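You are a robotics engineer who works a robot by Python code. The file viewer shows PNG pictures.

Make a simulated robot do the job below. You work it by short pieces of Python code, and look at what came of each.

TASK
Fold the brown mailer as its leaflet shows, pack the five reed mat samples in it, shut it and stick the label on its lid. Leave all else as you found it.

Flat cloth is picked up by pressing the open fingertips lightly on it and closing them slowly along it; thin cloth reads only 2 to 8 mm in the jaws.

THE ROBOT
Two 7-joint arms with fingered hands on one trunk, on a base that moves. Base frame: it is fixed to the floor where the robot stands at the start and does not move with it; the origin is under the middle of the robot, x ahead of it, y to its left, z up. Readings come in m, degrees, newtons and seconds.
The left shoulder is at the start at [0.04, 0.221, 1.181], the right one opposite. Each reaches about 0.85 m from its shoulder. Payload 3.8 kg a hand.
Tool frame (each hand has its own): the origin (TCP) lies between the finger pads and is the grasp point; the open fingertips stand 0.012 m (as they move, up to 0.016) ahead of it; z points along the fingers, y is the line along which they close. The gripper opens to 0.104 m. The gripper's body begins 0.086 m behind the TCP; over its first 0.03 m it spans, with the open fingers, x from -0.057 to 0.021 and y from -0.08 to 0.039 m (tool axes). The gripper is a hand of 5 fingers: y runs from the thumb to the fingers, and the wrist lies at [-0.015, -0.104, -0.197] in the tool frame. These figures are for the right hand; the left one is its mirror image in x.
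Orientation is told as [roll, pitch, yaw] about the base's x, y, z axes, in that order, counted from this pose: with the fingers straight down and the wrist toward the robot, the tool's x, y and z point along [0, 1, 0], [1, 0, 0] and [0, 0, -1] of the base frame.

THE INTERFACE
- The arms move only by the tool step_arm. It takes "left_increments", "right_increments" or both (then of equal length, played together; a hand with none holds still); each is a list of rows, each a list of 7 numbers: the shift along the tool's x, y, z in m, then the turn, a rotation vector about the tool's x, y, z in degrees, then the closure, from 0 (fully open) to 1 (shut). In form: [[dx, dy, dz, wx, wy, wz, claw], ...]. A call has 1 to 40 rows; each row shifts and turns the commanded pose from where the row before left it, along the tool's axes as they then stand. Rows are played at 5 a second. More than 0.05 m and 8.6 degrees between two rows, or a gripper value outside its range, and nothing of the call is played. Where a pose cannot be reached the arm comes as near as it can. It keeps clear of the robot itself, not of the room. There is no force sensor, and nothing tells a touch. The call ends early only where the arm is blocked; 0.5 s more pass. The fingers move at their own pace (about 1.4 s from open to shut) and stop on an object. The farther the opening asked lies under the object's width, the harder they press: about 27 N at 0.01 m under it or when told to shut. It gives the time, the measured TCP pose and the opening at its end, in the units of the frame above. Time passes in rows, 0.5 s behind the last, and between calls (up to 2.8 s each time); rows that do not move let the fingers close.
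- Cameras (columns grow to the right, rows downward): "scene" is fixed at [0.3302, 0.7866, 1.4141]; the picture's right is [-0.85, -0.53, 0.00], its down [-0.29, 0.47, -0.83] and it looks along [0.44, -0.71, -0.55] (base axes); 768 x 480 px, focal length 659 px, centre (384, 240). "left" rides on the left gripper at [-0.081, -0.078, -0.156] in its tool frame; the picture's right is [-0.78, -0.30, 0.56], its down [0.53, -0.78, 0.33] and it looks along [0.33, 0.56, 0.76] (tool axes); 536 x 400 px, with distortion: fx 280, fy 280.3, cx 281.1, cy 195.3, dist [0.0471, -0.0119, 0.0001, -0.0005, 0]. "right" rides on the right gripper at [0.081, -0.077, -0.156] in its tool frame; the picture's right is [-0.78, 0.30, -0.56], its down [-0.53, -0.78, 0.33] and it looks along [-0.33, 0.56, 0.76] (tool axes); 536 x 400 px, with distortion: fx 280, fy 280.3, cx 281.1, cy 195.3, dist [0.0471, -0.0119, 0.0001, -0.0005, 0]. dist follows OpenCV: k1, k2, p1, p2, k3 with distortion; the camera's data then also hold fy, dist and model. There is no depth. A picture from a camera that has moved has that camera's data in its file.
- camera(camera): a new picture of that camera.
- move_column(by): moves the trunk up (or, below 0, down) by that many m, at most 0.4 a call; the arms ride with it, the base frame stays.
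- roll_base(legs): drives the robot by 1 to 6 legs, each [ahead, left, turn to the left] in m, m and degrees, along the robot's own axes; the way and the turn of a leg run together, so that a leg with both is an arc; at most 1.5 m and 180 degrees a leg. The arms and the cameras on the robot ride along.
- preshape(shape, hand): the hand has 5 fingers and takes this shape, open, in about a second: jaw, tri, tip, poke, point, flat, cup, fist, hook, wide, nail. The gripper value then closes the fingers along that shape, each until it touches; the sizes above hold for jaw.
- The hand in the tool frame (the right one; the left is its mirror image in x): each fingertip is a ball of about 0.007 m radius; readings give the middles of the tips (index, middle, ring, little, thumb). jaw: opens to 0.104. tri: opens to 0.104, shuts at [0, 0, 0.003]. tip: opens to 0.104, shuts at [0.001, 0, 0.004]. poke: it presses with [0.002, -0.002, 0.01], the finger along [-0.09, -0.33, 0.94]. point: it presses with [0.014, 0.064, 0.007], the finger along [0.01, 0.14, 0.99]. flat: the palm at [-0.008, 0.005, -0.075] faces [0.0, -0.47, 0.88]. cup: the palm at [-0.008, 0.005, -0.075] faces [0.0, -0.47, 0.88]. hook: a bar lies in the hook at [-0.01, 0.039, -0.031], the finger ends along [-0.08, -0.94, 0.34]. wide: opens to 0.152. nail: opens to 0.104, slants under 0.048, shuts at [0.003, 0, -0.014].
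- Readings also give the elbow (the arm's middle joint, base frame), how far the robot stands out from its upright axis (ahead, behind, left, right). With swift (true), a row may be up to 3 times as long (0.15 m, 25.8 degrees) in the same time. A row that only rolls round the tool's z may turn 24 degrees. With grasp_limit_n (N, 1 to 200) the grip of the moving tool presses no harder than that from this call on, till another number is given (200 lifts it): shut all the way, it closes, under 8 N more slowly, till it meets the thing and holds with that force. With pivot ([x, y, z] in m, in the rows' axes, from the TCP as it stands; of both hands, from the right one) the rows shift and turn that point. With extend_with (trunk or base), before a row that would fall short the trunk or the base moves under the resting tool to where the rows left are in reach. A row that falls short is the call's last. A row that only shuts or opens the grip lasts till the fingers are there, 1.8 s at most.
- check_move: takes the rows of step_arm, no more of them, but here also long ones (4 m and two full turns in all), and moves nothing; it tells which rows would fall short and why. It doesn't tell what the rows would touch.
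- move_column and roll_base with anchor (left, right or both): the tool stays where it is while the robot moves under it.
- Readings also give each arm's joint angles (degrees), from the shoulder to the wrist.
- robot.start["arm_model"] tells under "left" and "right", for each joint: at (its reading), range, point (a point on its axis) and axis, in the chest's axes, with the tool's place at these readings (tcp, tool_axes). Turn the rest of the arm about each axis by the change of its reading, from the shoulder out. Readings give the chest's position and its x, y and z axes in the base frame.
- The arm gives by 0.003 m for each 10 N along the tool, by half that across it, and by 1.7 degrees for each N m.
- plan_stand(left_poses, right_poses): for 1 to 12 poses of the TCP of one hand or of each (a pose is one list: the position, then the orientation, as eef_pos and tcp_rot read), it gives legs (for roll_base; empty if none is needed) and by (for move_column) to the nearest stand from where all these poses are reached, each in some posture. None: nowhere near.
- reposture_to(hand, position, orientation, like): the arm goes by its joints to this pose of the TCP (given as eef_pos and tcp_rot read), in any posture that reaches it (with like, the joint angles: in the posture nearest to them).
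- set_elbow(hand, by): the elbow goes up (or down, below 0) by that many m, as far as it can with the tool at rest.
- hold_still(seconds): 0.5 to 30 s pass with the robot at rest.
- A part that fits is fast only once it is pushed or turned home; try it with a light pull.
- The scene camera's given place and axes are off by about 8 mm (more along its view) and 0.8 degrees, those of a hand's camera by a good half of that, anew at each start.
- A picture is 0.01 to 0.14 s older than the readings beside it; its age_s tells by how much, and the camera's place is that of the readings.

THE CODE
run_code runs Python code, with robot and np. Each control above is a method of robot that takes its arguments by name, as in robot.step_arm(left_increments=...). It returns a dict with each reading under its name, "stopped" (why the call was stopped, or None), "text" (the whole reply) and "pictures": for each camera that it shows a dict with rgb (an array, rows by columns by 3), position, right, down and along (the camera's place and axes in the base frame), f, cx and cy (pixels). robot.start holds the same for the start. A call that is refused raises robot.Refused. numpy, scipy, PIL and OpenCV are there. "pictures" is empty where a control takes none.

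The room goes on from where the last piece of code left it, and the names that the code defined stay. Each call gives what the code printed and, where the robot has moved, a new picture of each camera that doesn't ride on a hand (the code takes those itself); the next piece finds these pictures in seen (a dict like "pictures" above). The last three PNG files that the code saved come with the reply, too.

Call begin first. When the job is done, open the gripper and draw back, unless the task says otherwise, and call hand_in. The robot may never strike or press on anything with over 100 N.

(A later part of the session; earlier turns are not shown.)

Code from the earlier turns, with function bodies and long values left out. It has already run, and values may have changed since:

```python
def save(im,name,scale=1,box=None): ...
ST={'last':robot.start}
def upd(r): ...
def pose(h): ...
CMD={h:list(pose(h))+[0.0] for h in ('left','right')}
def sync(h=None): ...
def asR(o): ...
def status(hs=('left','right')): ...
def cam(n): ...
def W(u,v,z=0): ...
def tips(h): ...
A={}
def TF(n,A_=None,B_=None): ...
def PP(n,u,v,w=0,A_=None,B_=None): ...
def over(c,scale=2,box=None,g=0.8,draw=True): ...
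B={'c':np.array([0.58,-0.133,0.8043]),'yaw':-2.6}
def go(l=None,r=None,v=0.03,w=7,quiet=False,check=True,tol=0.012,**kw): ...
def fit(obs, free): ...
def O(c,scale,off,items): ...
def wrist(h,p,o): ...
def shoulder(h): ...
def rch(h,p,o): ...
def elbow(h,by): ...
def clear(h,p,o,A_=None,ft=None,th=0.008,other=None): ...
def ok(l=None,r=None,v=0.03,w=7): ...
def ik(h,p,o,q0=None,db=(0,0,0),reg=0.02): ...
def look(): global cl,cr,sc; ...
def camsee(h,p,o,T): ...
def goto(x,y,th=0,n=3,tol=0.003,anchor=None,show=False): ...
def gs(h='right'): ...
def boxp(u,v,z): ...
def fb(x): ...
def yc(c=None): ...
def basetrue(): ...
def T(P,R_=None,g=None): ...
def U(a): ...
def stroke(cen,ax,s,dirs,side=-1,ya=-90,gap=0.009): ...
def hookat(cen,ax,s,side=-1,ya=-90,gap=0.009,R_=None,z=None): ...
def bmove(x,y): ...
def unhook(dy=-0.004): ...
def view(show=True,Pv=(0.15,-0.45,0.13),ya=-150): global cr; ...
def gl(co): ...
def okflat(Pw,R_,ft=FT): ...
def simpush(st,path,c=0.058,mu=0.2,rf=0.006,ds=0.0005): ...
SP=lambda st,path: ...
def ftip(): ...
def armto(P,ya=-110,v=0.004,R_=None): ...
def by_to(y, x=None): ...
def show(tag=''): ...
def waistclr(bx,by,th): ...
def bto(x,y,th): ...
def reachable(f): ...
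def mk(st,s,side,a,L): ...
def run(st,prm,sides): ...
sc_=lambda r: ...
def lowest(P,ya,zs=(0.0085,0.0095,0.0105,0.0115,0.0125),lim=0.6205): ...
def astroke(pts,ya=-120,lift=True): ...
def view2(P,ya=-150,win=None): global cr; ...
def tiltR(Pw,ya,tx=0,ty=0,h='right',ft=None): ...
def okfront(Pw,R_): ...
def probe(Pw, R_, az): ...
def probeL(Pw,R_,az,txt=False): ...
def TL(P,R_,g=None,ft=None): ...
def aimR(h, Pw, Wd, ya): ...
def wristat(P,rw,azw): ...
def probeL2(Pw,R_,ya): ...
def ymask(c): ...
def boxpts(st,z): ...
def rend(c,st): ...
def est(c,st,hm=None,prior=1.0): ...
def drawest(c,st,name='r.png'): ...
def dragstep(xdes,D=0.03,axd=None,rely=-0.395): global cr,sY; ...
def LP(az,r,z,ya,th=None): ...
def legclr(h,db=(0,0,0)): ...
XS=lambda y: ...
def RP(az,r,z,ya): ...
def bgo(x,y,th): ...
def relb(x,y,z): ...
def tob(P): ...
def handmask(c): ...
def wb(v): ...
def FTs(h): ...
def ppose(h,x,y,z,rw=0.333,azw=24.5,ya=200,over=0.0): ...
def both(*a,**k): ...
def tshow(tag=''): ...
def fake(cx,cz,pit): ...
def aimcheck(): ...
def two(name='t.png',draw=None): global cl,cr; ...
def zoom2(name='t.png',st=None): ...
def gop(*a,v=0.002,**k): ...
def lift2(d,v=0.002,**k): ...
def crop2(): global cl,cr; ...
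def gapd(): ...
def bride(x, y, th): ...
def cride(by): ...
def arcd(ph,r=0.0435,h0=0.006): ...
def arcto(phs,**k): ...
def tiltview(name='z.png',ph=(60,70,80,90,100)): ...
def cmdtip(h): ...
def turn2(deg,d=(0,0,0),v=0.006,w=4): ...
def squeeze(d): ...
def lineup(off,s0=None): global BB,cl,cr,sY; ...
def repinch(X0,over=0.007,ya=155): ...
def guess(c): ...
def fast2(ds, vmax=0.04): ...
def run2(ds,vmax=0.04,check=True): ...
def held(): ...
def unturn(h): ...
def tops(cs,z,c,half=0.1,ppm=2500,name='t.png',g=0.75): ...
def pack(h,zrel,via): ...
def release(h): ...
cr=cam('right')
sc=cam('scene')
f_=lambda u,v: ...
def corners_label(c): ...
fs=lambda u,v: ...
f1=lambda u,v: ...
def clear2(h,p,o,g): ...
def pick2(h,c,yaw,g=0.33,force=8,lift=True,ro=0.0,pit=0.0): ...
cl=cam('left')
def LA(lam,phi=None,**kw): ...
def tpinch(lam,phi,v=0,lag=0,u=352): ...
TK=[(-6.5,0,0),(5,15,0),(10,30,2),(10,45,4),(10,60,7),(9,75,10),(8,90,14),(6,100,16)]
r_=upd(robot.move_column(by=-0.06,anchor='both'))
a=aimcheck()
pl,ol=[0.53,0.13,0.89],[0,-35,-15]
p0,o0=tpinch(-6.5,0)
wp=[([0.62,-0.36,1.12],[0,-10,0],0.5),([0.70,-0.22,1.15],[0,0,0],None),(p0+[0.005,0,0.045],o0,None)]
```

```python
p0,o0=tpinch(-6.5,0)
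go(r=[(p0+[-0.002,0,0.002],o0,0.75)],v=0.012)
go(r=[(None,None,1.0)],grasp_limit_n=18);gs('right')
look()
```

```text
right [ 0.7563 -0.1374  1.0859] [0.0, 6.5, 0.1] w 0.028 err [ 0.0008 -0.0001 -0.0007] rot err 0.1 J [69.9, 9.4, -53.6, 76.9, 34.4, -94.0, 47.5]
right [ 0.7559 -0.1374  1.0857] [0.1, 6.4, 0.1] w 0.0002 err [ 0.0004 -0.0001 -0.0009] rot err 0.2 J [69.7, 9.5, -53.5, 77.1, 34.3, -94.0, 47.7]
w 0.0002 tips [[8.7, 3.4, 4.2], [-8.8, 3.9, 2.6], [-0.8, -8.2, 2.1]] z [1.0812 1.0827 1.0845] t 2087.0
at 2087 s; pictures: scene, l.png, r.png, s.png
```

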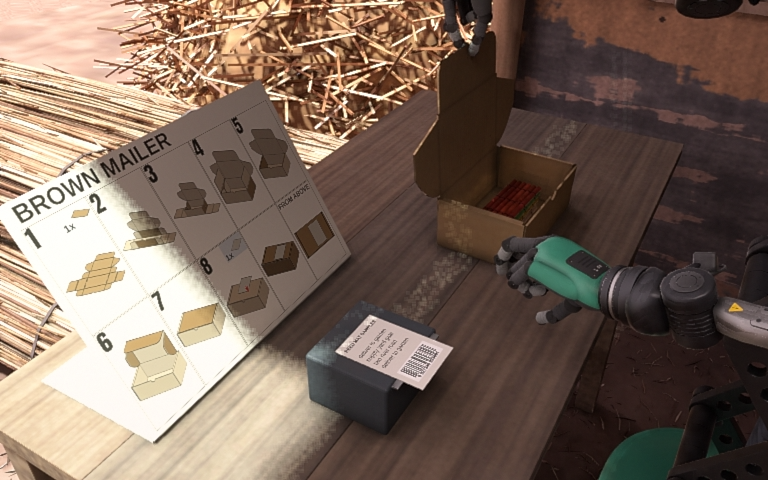

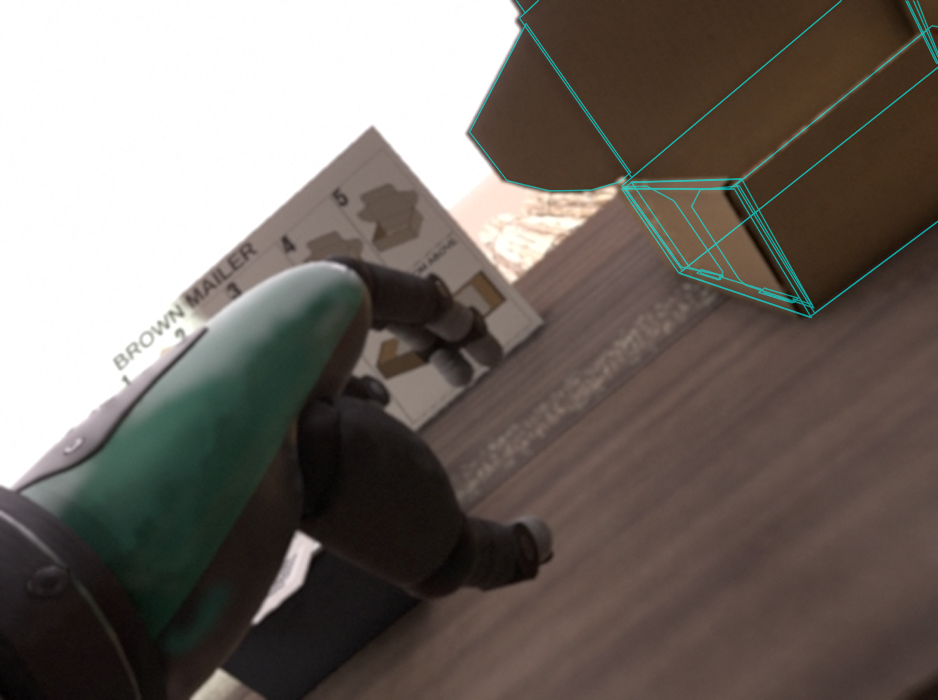

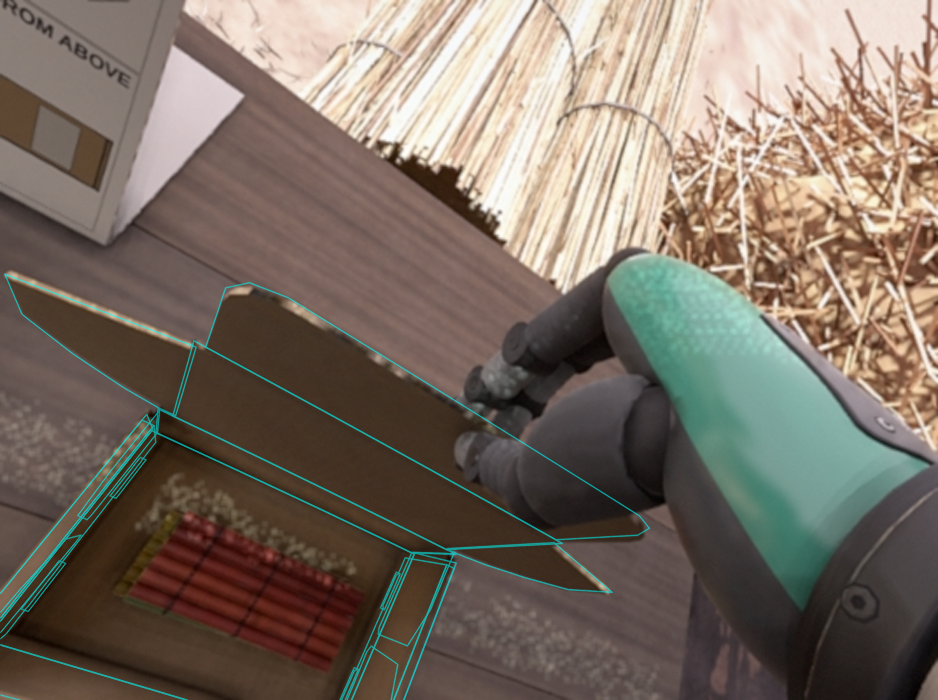

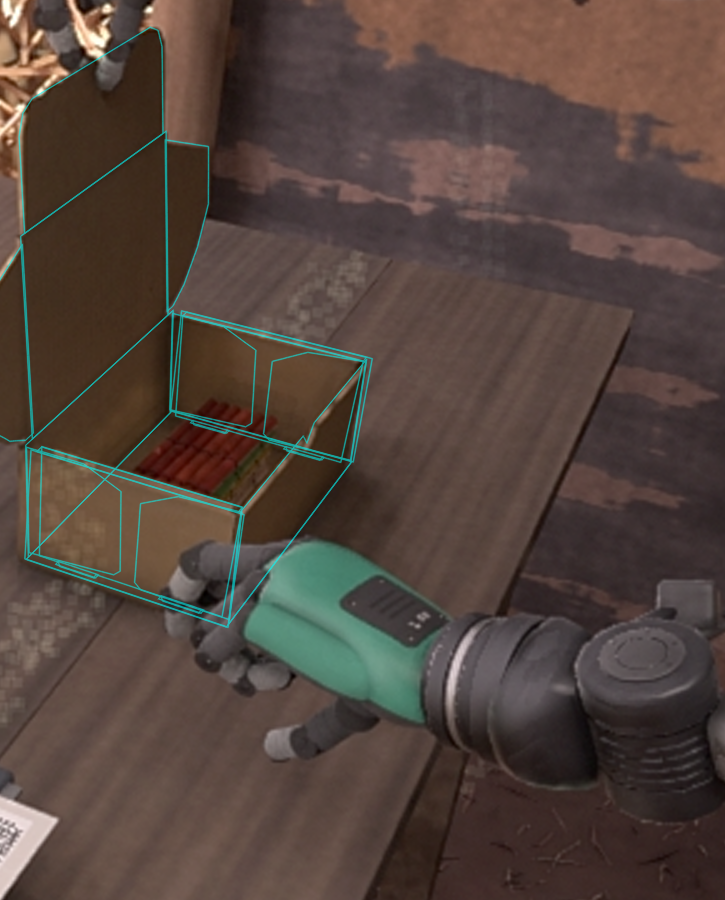

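```python
def tway(keys,n=3,u=353):
    out=[]
    for a_,b_ in zip(keys[:-1],keys[1:]):
        for t in np.linspace(0,1,n+1)[1:]:
            lam,phi,lag=np.array(a_)*(1-t)+np.array(b_)*t
            p,o=tpinch(lam,phi,0,lag,u)
            out.append((p+asR(o)@np.array([0,0.0023,0]),o,None))
    return out
wp=tway([(-6.5,0,0),(3,15,0),(8,32,2)])
go(r=wp,v=0.008,w=3);gs('right')
A.update(LA(8,32))
look()
```

```text
right [ 0.6725 -0.137   1.0777] [0.2, -38.3, -0.3] w 0.0002 err [-0.0038  0.0003  0.0049] rot err 0.4 J [53.4, 27.6, -73.3, 120.5, -15.5, -88.0, 75.6]
w 0.0002 tips [[9.5, 4.9, 4.4], [-7.7, 5.5, 2.9], [1.3, -7.5, 2.0]] z [1.0773 1.0788 1.0715] t 2091.1
at 2091 s; pictures: scene, l.png, r.png, s.png
```

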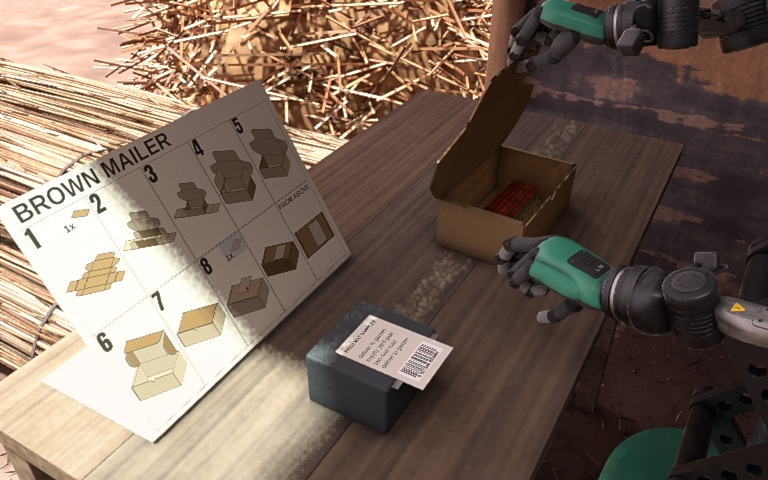

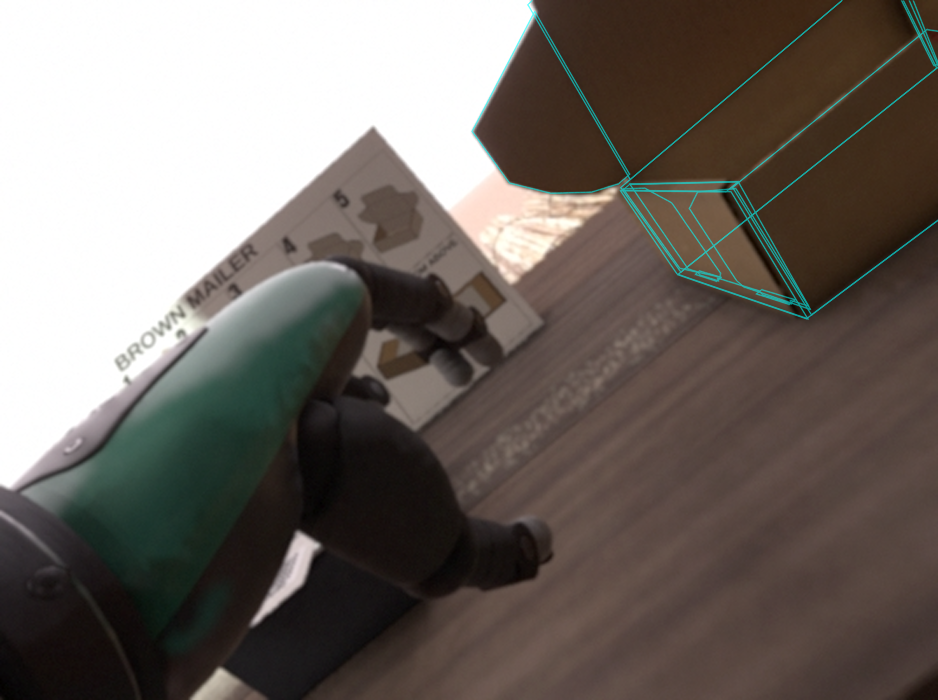

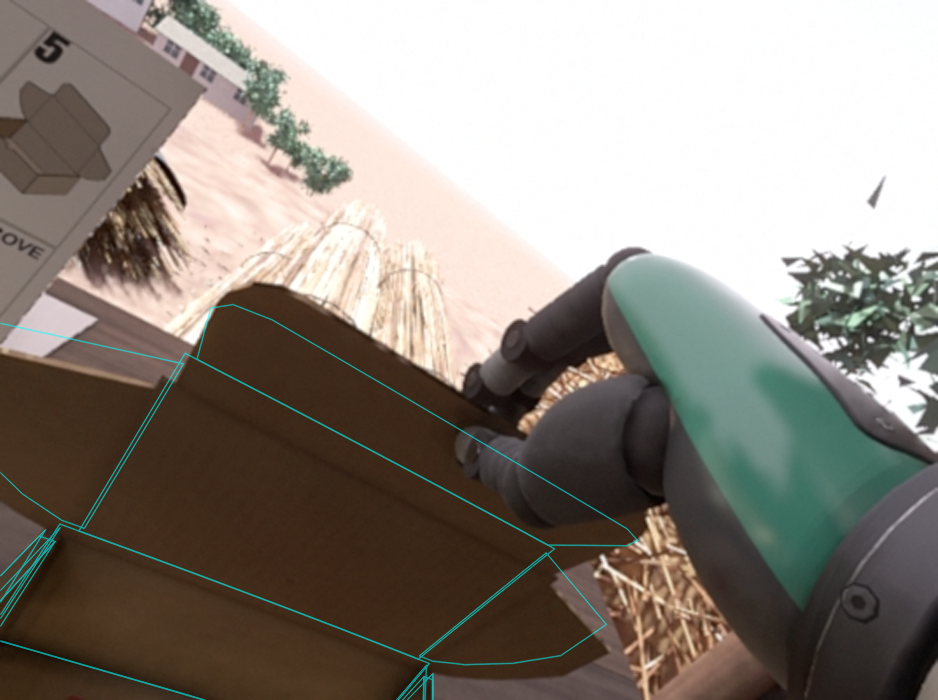

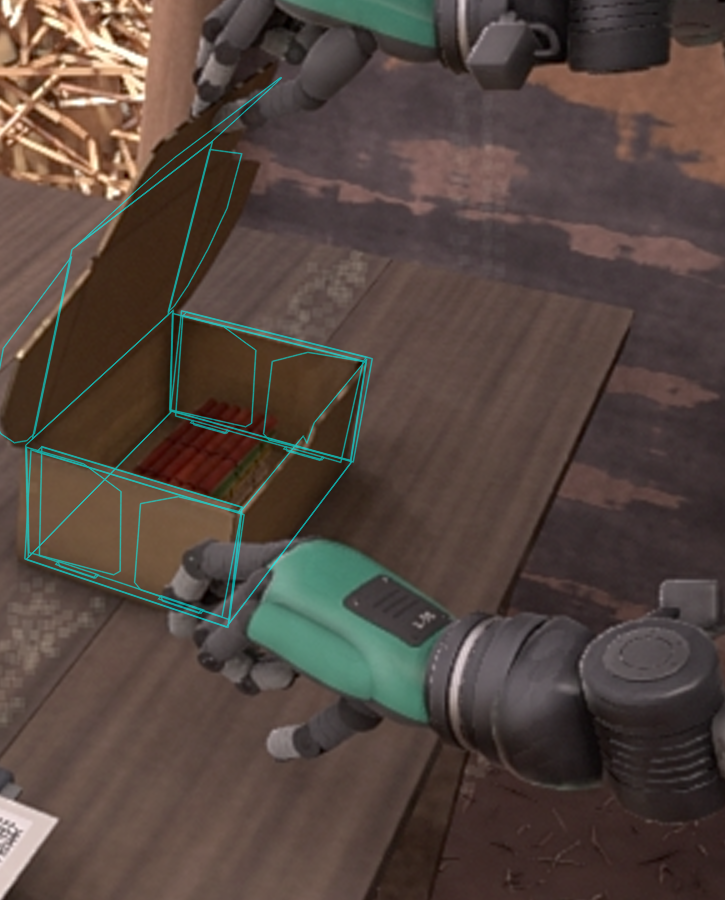

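```python
save(over(cr,3,(0,120,400,400),g=0.55,draw=False),'r.png');save(over(sc,5,(420,30,580,210),g=0.55,draw=False),'s.png')
status()
```

```text
left [0.5273 0.1316 0.8903] [0.1, -35.0, -15.2] w 0.0624 err [-0.0027  0.0016  0.0003] rot err 0.2 J [-49.1, 41.7, 8.5, 126.4, -39.9, -3.5, 74.4]
right [ 0.6725 -0.137   1.0777] [0.2, -38.3, -0.3] w 0.0002 err [-0.0038  0.0003  0.0049] rot err 0.4 J [53.4, 27.6, -73.3, 120.5, -15.5, -88.0, 75.6]
at 2091 s; pictures: r.png, s.png
```

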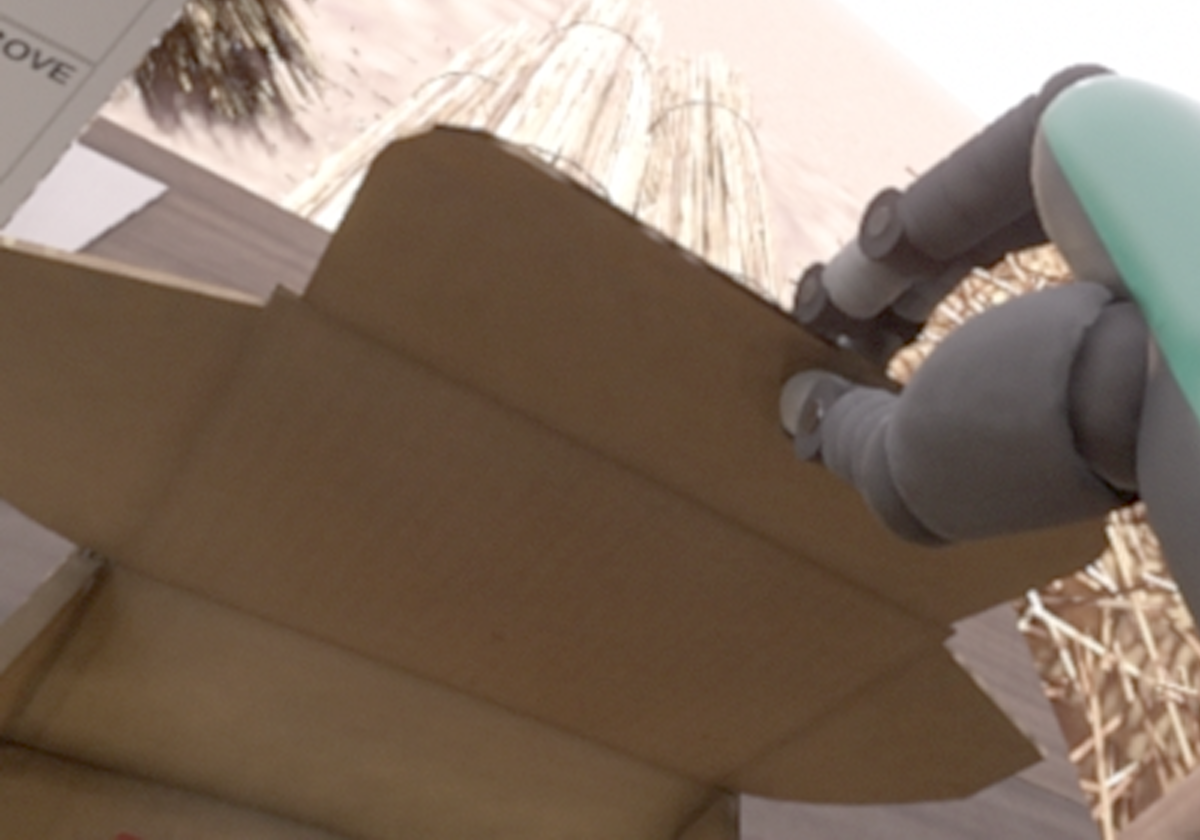

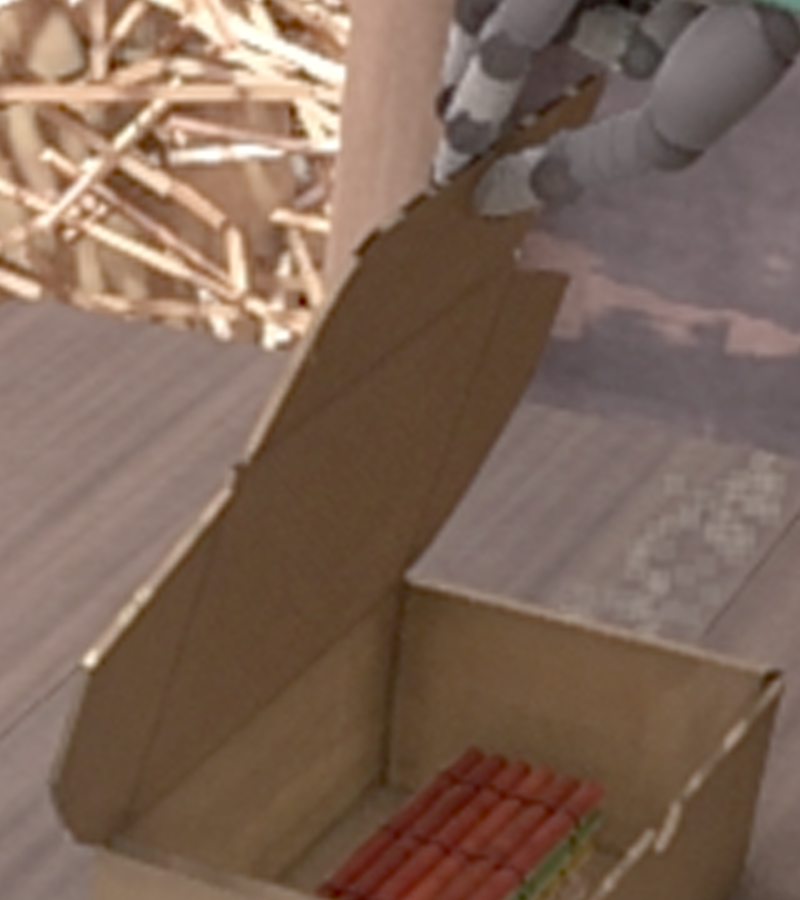

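```python
obs=O(cr,3,(0,120),[('lid',288.5,105,277,287),('lid',288.5,-105,957,630),('tuck',347,100,378,158),('tuck',364,82,490,137),('DR',255,-179,1043,757),('DR',212,-179,973,793),('lid',153.5,105,105,562)])+O(sc,5,(420,30),[('lid',288.5,105,238,467),('DL',255,179,90,663),('DR',255,-179,570,275),('tuck',364,-82,595,76),('tuck',364,82,358,258),('lid',153.5,-105,405,583)])
fit(obs,['lid','tuck','K'])
print('lam',A['K']+A['lid']-90)
T_=TF('tuck');print(((tips('right')-T_[:3,3])@T_[:3,:3]*1000).round(1))
```

```text
{'lid': 13.86, 'tuck': 8.62, 'K': 89.36} res [1.  0.7 5.8 2.8 3.  2.2 6.  1.9 2.3 1.3 2.3 9.1 1.1]
lam 13.22425367204238
[[349.3   9.8  -4.5]
 [350.9  -7.4  -4.6]
 [413.3 -24.3  24.1]
 [417.4 -36.7  27.6]
 [348.1   1.7   8.1]]
at 2091 s; pictures: none, as the robot has not moved
```

```python
A['K']=86.5
go(r=tway([(8,32,2),(7,40,4)]),v=0.008,w=3);gs('right')
go(r=tway([(7,40,4),(6,48,6)]),v=0.008,w=3);gs('right')
A.update(LA(6,48))
look()
```

```text
right [ 0.6696 -0.1391  1.0753] [0.3, -43.5, -0.5] w 0.0002 err [-0.0019 -0.0018  0.0072] rot err 0.6 J [51.9, 28.5, -76.4, 121.1, -23.5, -87.1, 78.6]
w 0.0002 tips [[9.5, 4.9, 4.4], [-7.3, 5.3, 3.9], [1.3, -7.5, 2.0]] z [1.0755 1.0761 1.0687] t 2091.9
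right [ 0.6653 -0.14    1.0695] [0.3, -48.4, -0.3] w 0.0005 err [-0.0032 -0.0027  0.007 ] rot err 0.5 J [51.3, 29.2, -80.2, 120.6, -31.0, -86.6, 82.3]
w 0.0005 tips [[10.7, 4.6, 3.5], [-10.8, 5.8, 4.2], [1.1, -5.8, 0.2]] z [1.0707 1.071  1.065 ] t 2093.0
at 2093 s; pictures: scene, l.png, r.png, s.png
```

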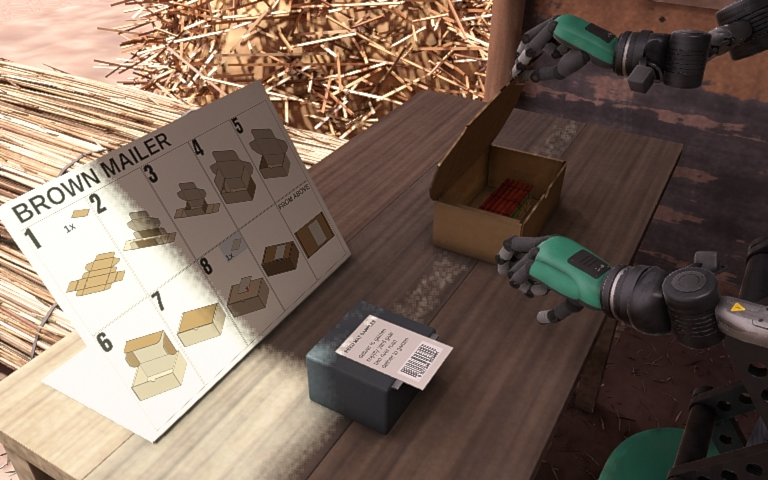

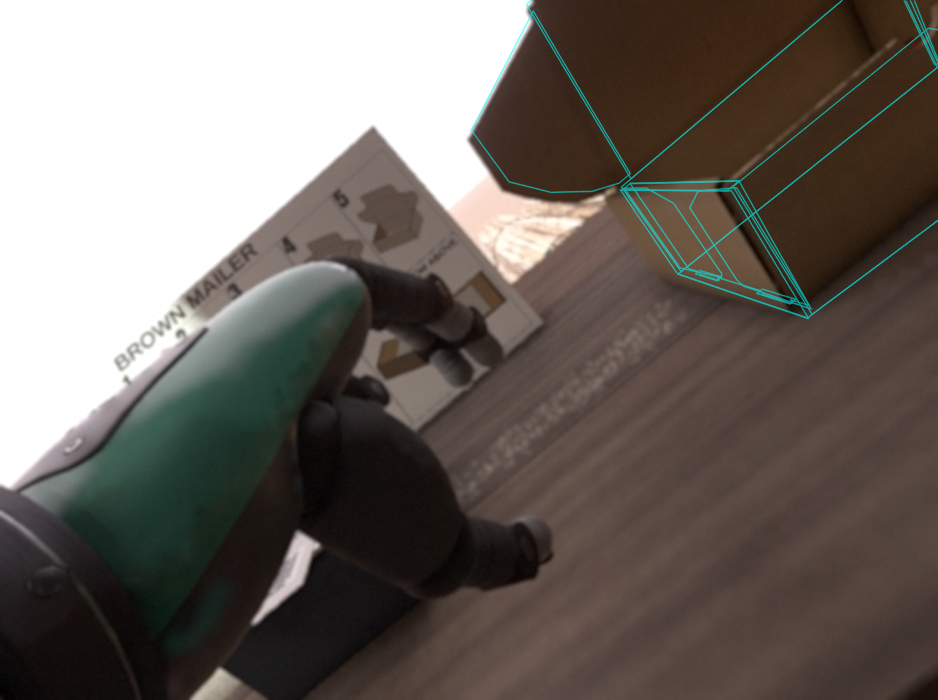

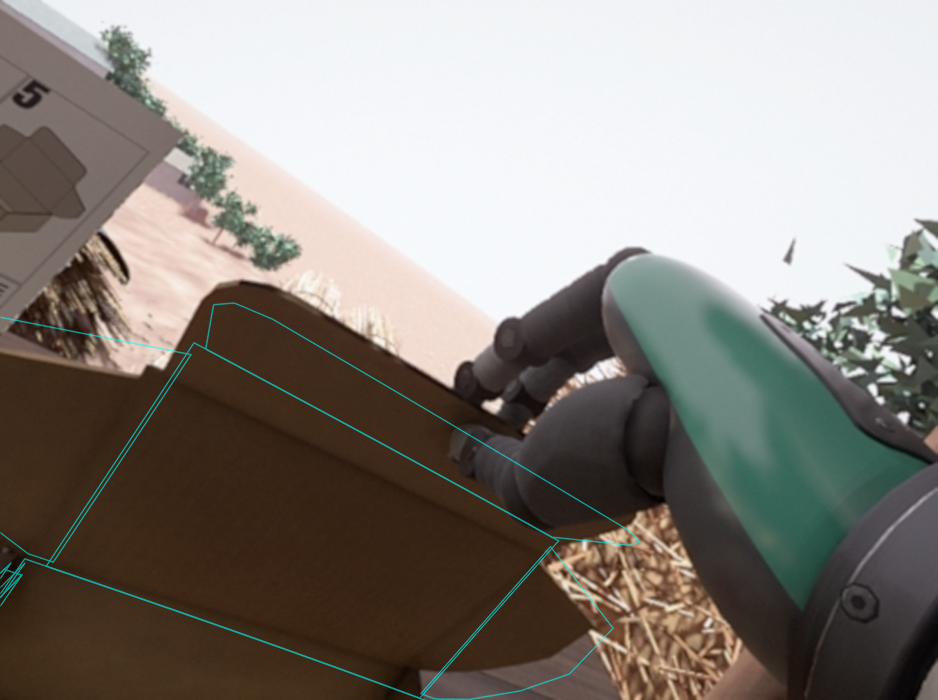

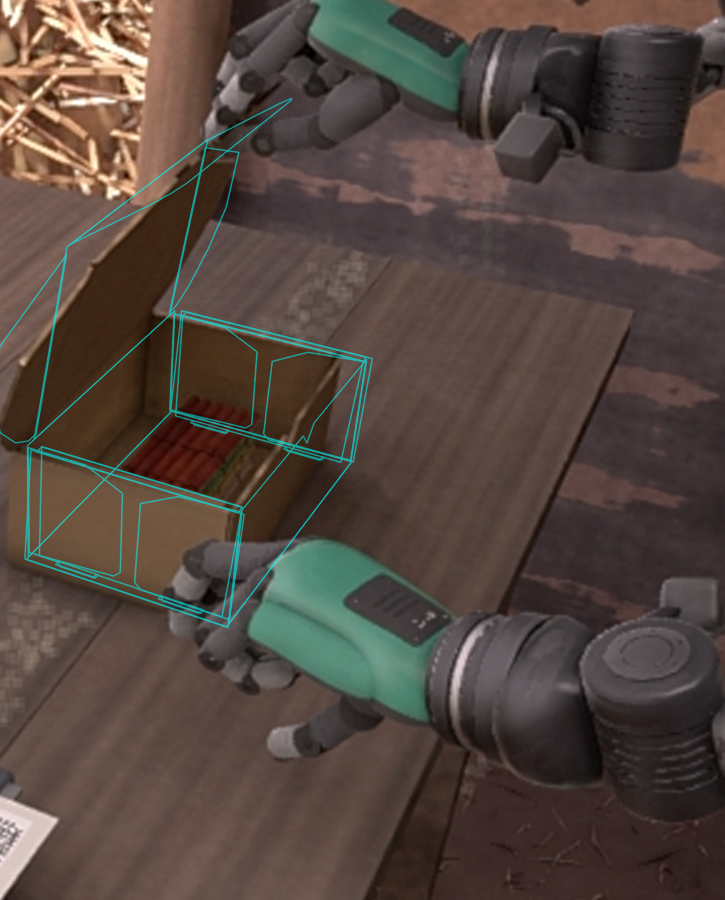

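```python
save(over(cr,3,(0,120,400,400),g=0.55,draw=False),'r.png');save(over(sc,4.5,(420,50,580,280),g=0.55,draw=False),'s.png');save(over(cl,3.5,(240,0,536,200),g=0.55,draw=False),'l.png')
status()
```

```text
left [0.528  0.1288 0.8908] [0.1, -35.0, -15.3] w 0.0624 err [-0.002  -0.0012  0.0008] rot err 0.3 J [-49.1, 41.8, 8.5, 126.4, -39.9, -3.5, 74.4]
right [ 0.6653 -0.14    1.0695] [0.3, -48.4, -0.3] w 0.0005 err [-0.0032 -0.0027  0.007 ] rot err 0.5 J [51.3, 29.2, -80.2, 120.6, -31.0, -86.6, 82.3]
at 2093 s; pictures: r.png, s.png, l.png
```

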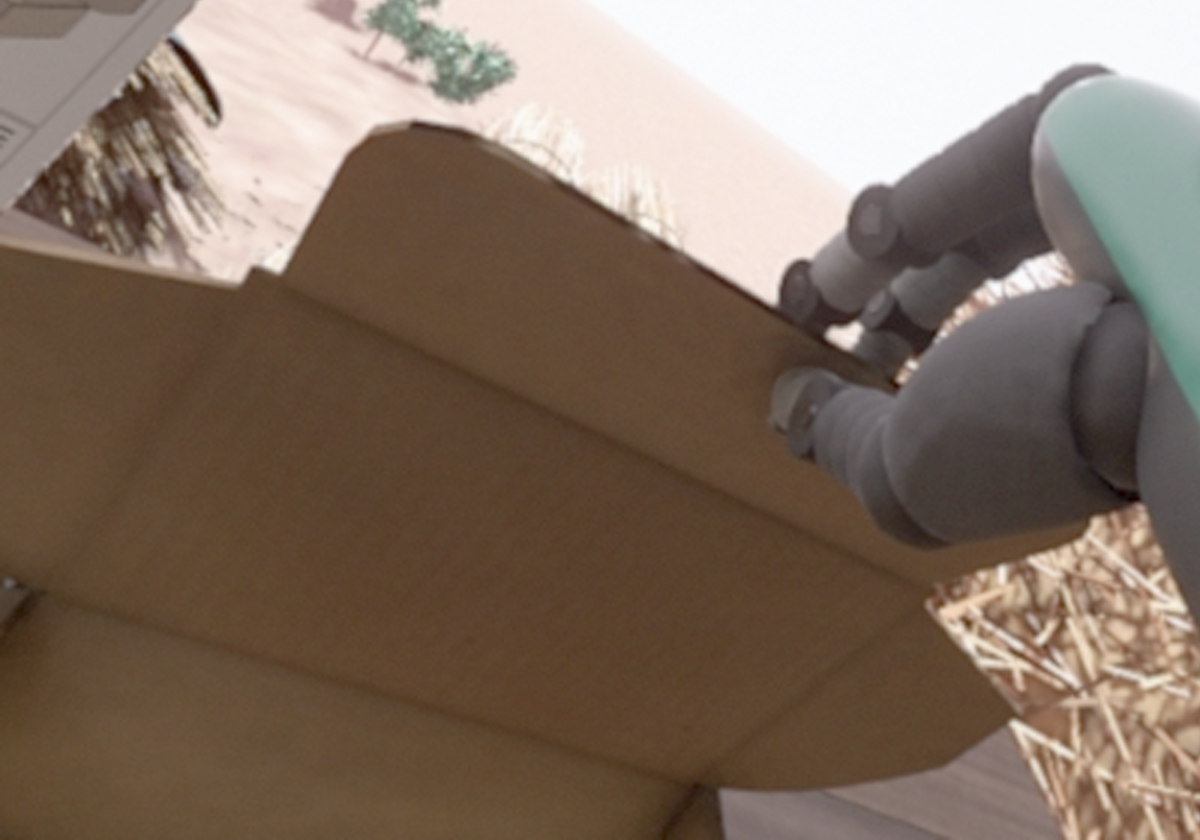

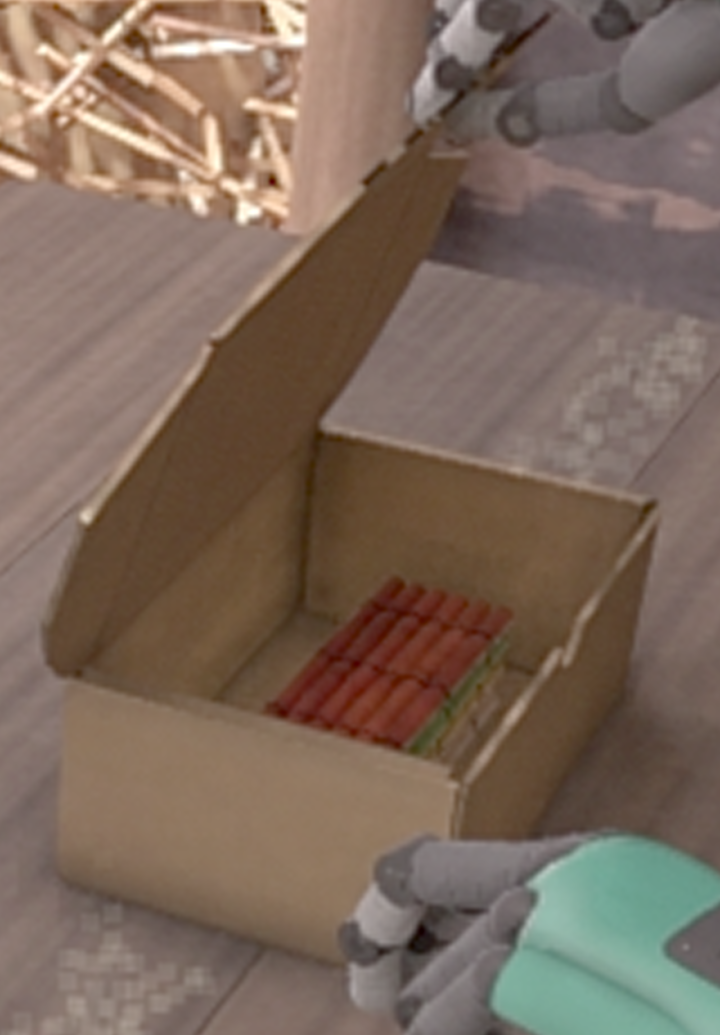

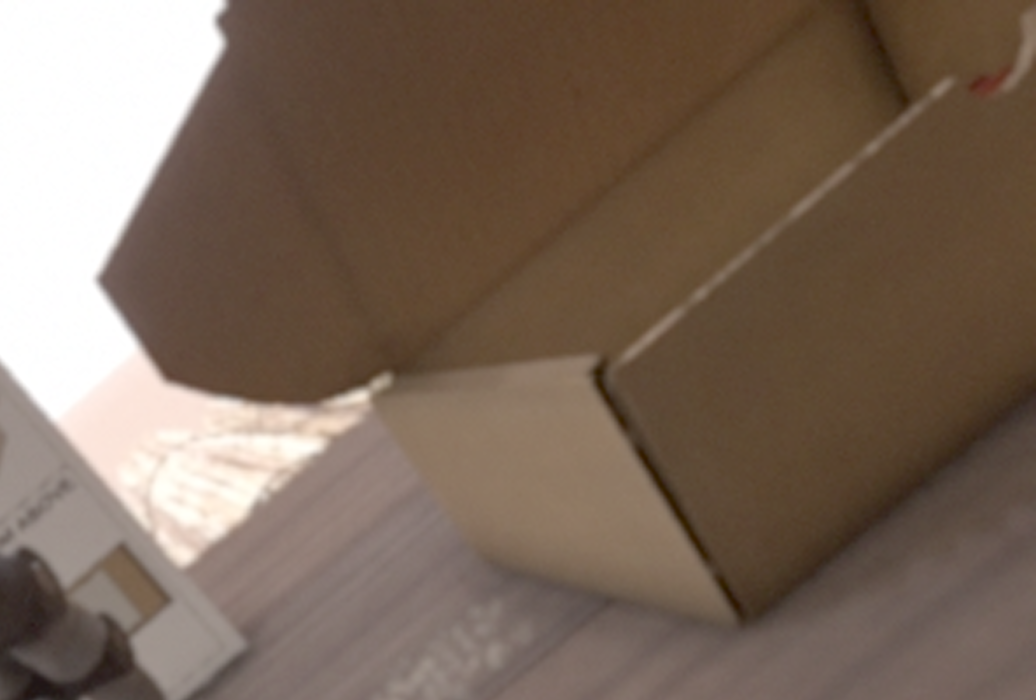

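```python
obs=O(cr,3,(0,120),[('lid',288.5,105,252,268),('lid',288.5,-105,938,595),('tuck',347,100,350,155),('tuck',364,82,465,132),('DR',255,-179,1013,718),('DR',212,-179,945,765)])+O(sc,4.5,(420,50),[('lid',288.5,105,212,343),('DL',255,179,85,515),('DR',255,-179,465,157),('tuck',364,-82,548,15),('tuck',364,82,365,184),('SL',71,117,58,875),('SL',71,200,68,682),('SL',-71,200,455,785),('SR',-71,-200,657,505),('SR',-71,-117,625,698)])+O(cl,3.5,(240,0),[('DL',255,179,99,279),('DL',212,179,167,380),('lid',288.5,105,217,22),('SL',71,200,372,392),('SL',71,117,482,555),('SL',-71,117,738,622),('SL',-71,200,592,375)])
fit(obs,['x','y','yaw','lid','tuck','K'])
print('lam',A['K']+A['lid']-90)
T_=TF('tuck');print(((tips('right')-T_[:3,3])@T_[:3,:3]*1000).round(1))
```

```text
{'x': 67.38, 'y': -13.24, 'yaw': 2.87, 'lid': 23.92, 'tuck': 16.04, 'K': 85.97} res [2.  0.3 8.4 2.4 3.9 0.4 1.8 2.8 0.9 1.2 5.4 1.1 1.7 0.7 1.6 3.4 1.7 1.7 1.9 0.7 1.2 2.9 2.8]
lam 19.88650965991458
[[353.1   3.2  -6.5]
 [353.3 -18.3  -6.9]
 [419.1 -29.2  18.5]
 [423.7 -41.5  22.1]
 [354.3  -5.9   4.8]]
at 2093 s; pictures: none, as the robot has not moved
```

```python
def sidegrip(h,u=-42,z=0.872,pit=0,dy=0):
    sg=1 if h=='left' else -1
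    return boxp(u,113.5*sg,z),[0,pit,B['yaw']-90*sg+dy]
oth=pose('right')
for pit in (0,-15,-30):
    p,o=sidegrip('left',pit=pit)
    q,e,m=ik('left',p,o)
    print(pit,rch('left',p,o),q.round(0),round(e,1),round(m),clear('left',p,o,th=0.03,other=oth))
p,o=sidegrip('left',pit=-15)
for k in [(6,60,7),(6,80,10),(6,100,15)]:
    pr,orr=tpinch(*k[:2],0,k[2]);print(k,clear('left',p,o,LA(k[0],k[1]),th=0.05,other=(pr,orr)))
wp=[([0.54,0.10,0.95],[0,-25,-40],None),(p+[0,0,0.05],o,0.6)]
print(ok(l=wp))
```

```text
0 0.486 [ 59.  47. -78.  89. -80.  54. 121.] 0.0 51 index2/F:9 index3/F:9 ring2/TL:11 ring3/TL:11 ring2/IL:14 ring3/IL:14 ring2/SL:14
-15 0.501 [ 51.  49. -72.  84. -61.  51. 100.] 0.0 60 index3/F:10 ring2/TL:11 ring3/TL:11 ring2/SL:13 ring3/SL:13 index2/F:13 ring2/IL:15
-30 0.527 [ 44.  48. -66.  75. -42.  57.  80.] 0.0 58 index3/F:11 ring2/TL:12 ring3/TL:12 ring3/SL:13 ring2/SL:13 ring2/IL:18 thumb3/SL:19
(6, 60, 7) index3/F:10 ring2/TL:11 ring3/TL:11 ring2/SL:13 ring3/SL:13 index2/F:13 ring2/IL:15
(6, 80, 10) index3/F:10 ring2/TL:11 ring3/TL:11 ring2/SL:13 ring3/SL:13 index2/F:13 ring2/IL:15
(6, 100, 15) index3/F:10 ring2/TL:11 ring3/TL:11 ring2/SL:13 ring3/SL:13 index2/F:13 ring2/IL:15
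True
at 2093 s; pictures: scene
```

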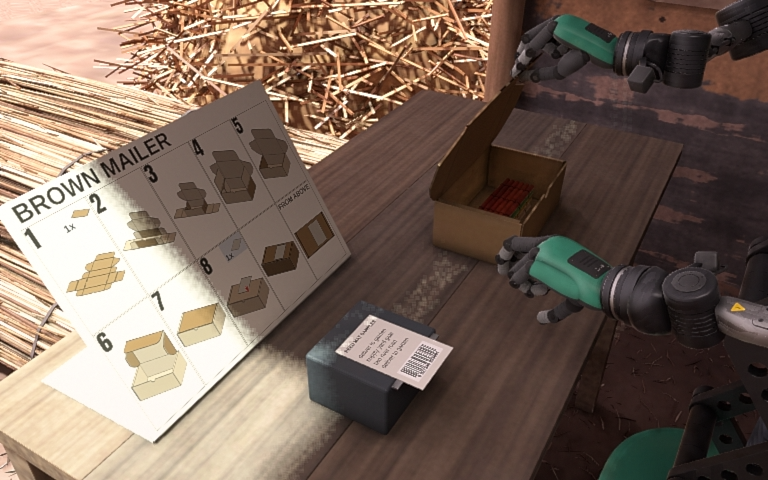

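```python
p,o=sidegrip('left',pit=-10)
go(l=[([0.54,0.10,0.95],[0,-25,-40],None),(p+[0,0,0.05],o,0.6)])
go(l=[(p+[0,0,0.004],o,None)],v=0.012)
status()
look()
```

```text
left [ 0.6243 -0.0194  0.9216] [-0.2, -9.6, -87.2] w 0.043 err [-0.0019  0.0017 -0.0004] rot err 0.5 J [31.8, 38.7, -34.3, 92.5, 87.8, -73.9, -62.2]
left [ 0.626  -0.0196  0.8765] [-0.1, -9.6, -87.2] w 0.043 err [-0.0002  0.0015  0.0005] rot err 0.4 J [29.6, 36.4, -35.5, 87.2, 86.6, -70.9, -67.8]
left [ 0.626  -0.0196  0.8765] [-0.1, -9.6, -87.2] w 0.043 err [-0.0002  0.0015  0.0005] rot err 0.4 J [29.6, 36.4, -35.5, 87.2, 86.6, -70.9, -67.8]
right [ 0.6659 -0.1366  1.0657] [0.4, -48.2, -0.1] w 0.0001 err [-0.0026  0.0007  0.0032] rot err 0.4 J [51.1, 29.1, -80.5, 120.2, -31.2, -86.3, 82.8]
at 2100 s; pictures: scene, l.png, r.png, s.png
```

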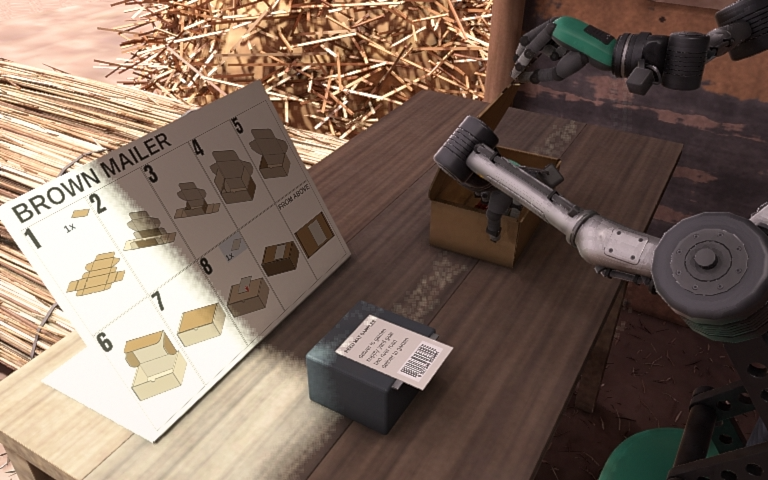

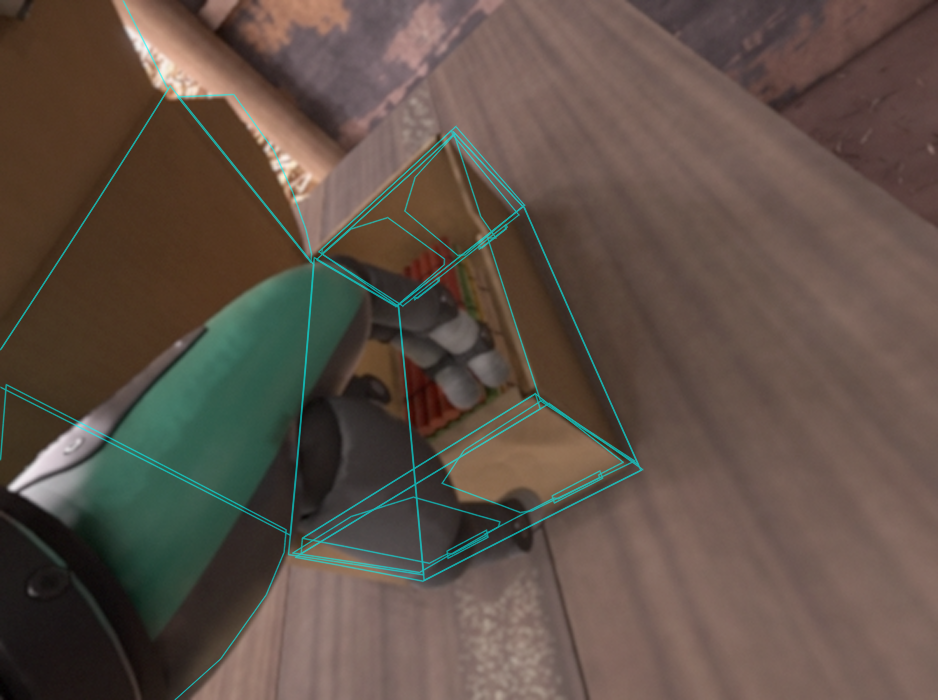

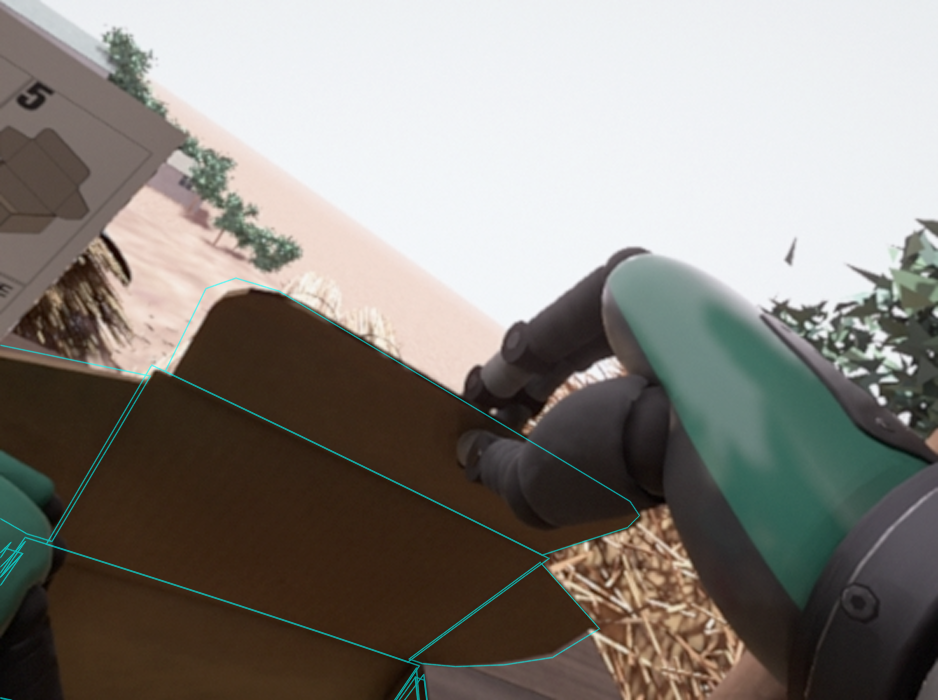

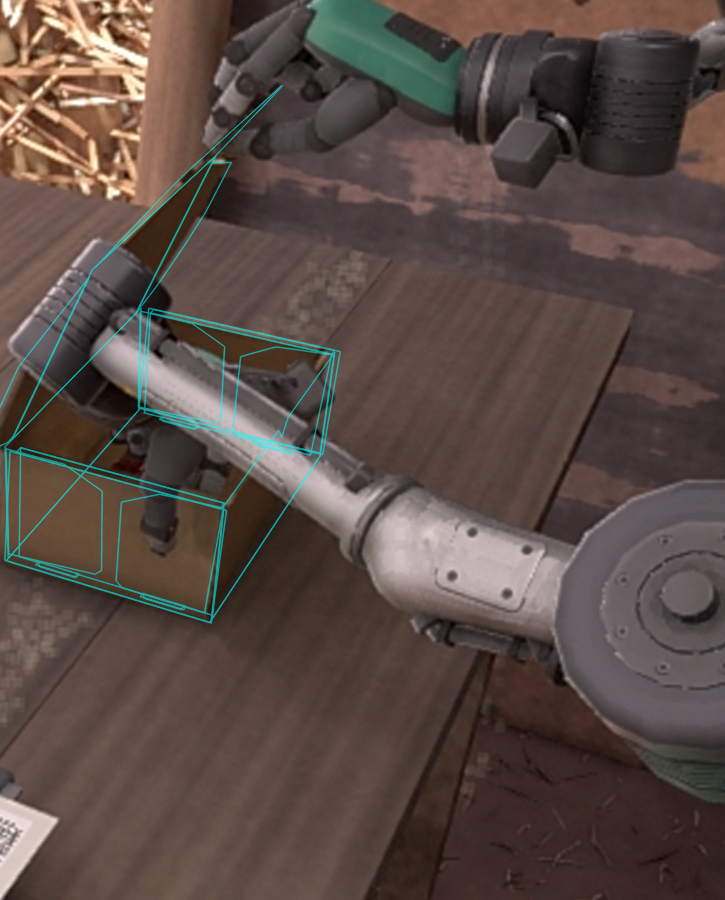

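```python
go(l=[(CMD['left'][0]+[0.002,0,0],None,0.8)],v=0.008)
go(l=[(None,None,1.0)],grasp_limit_n=22);gs('left')
go(l=[(CMD['left'][0]+[0,0,-0.003],None,None)],v=0.003)
status()
cl=cam('left');cr=cam('right');sc=cam('scene')
save(over(cr,3,(0,120,400,400),g=0.55,draw=False),'r.png');save(over(sc,4.5,(420,50,580,280),g=0.55,draw=False),'s.png');save(over(cl,2.5,(0,0,400,360),g=0.55,draw=False),'l.png')
```

```text
left [ 0.6267 -0.0212  0.8768] [-0.1, -9.6, -87.2] w 0.0327 err [-0.0015 -0.0001  0.0008] rot err 0.4 J [29.9, 36.1, -35.6, 86.7, 86.7, -71.1, -68.0]
left [ 0.6269 -0.0211  0.8763] [-0.1, -9.6, -87.2] w 0.0086 err [-0.0013  0.      0.0003] rot err 0.4 J [29.9, 36.1, -35.6, 86.6, 86.6, -71.1, -68.0]
w 0.0086 tips [[-8.1, 11.7, 3.4], [9.4, 11.6, 2.3], [0.9, -7.4, 2.6]] z [0.8749 0.876  0.8725] t 2102.8
left [ 0.6268 -0.0206  0.8752] [0.2, -9.9, -87.2] w 0.0086 err [-0.0014  0.0005  0.0022] rot err 0.2 J [29.9, 36.0, -35.6, 86.3, 86.7, -71.0, -68.4]
left [ 0.6268 -0.0206  0.8752] [0.2, -9.9, -87.2] w 0.0086 err [-0.0014  0.0005  0.0022] rot err 0.2 J [29.9, 36.0, -35.6, 86.3, 86.7, -71.0, -68.4]
right [ 0.6671 -0.1376  1.0648] [0.3, -48.3, -0.2] w 0.0002 err [-0.0014 -0.0003  0.0023] rot err 0.4 J [51.1, 29.2, -80.5, 120.1, -31.2, -86.3, 82.8]
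at 2103 s; pictures: scene, r.png, s.png, l.png
```

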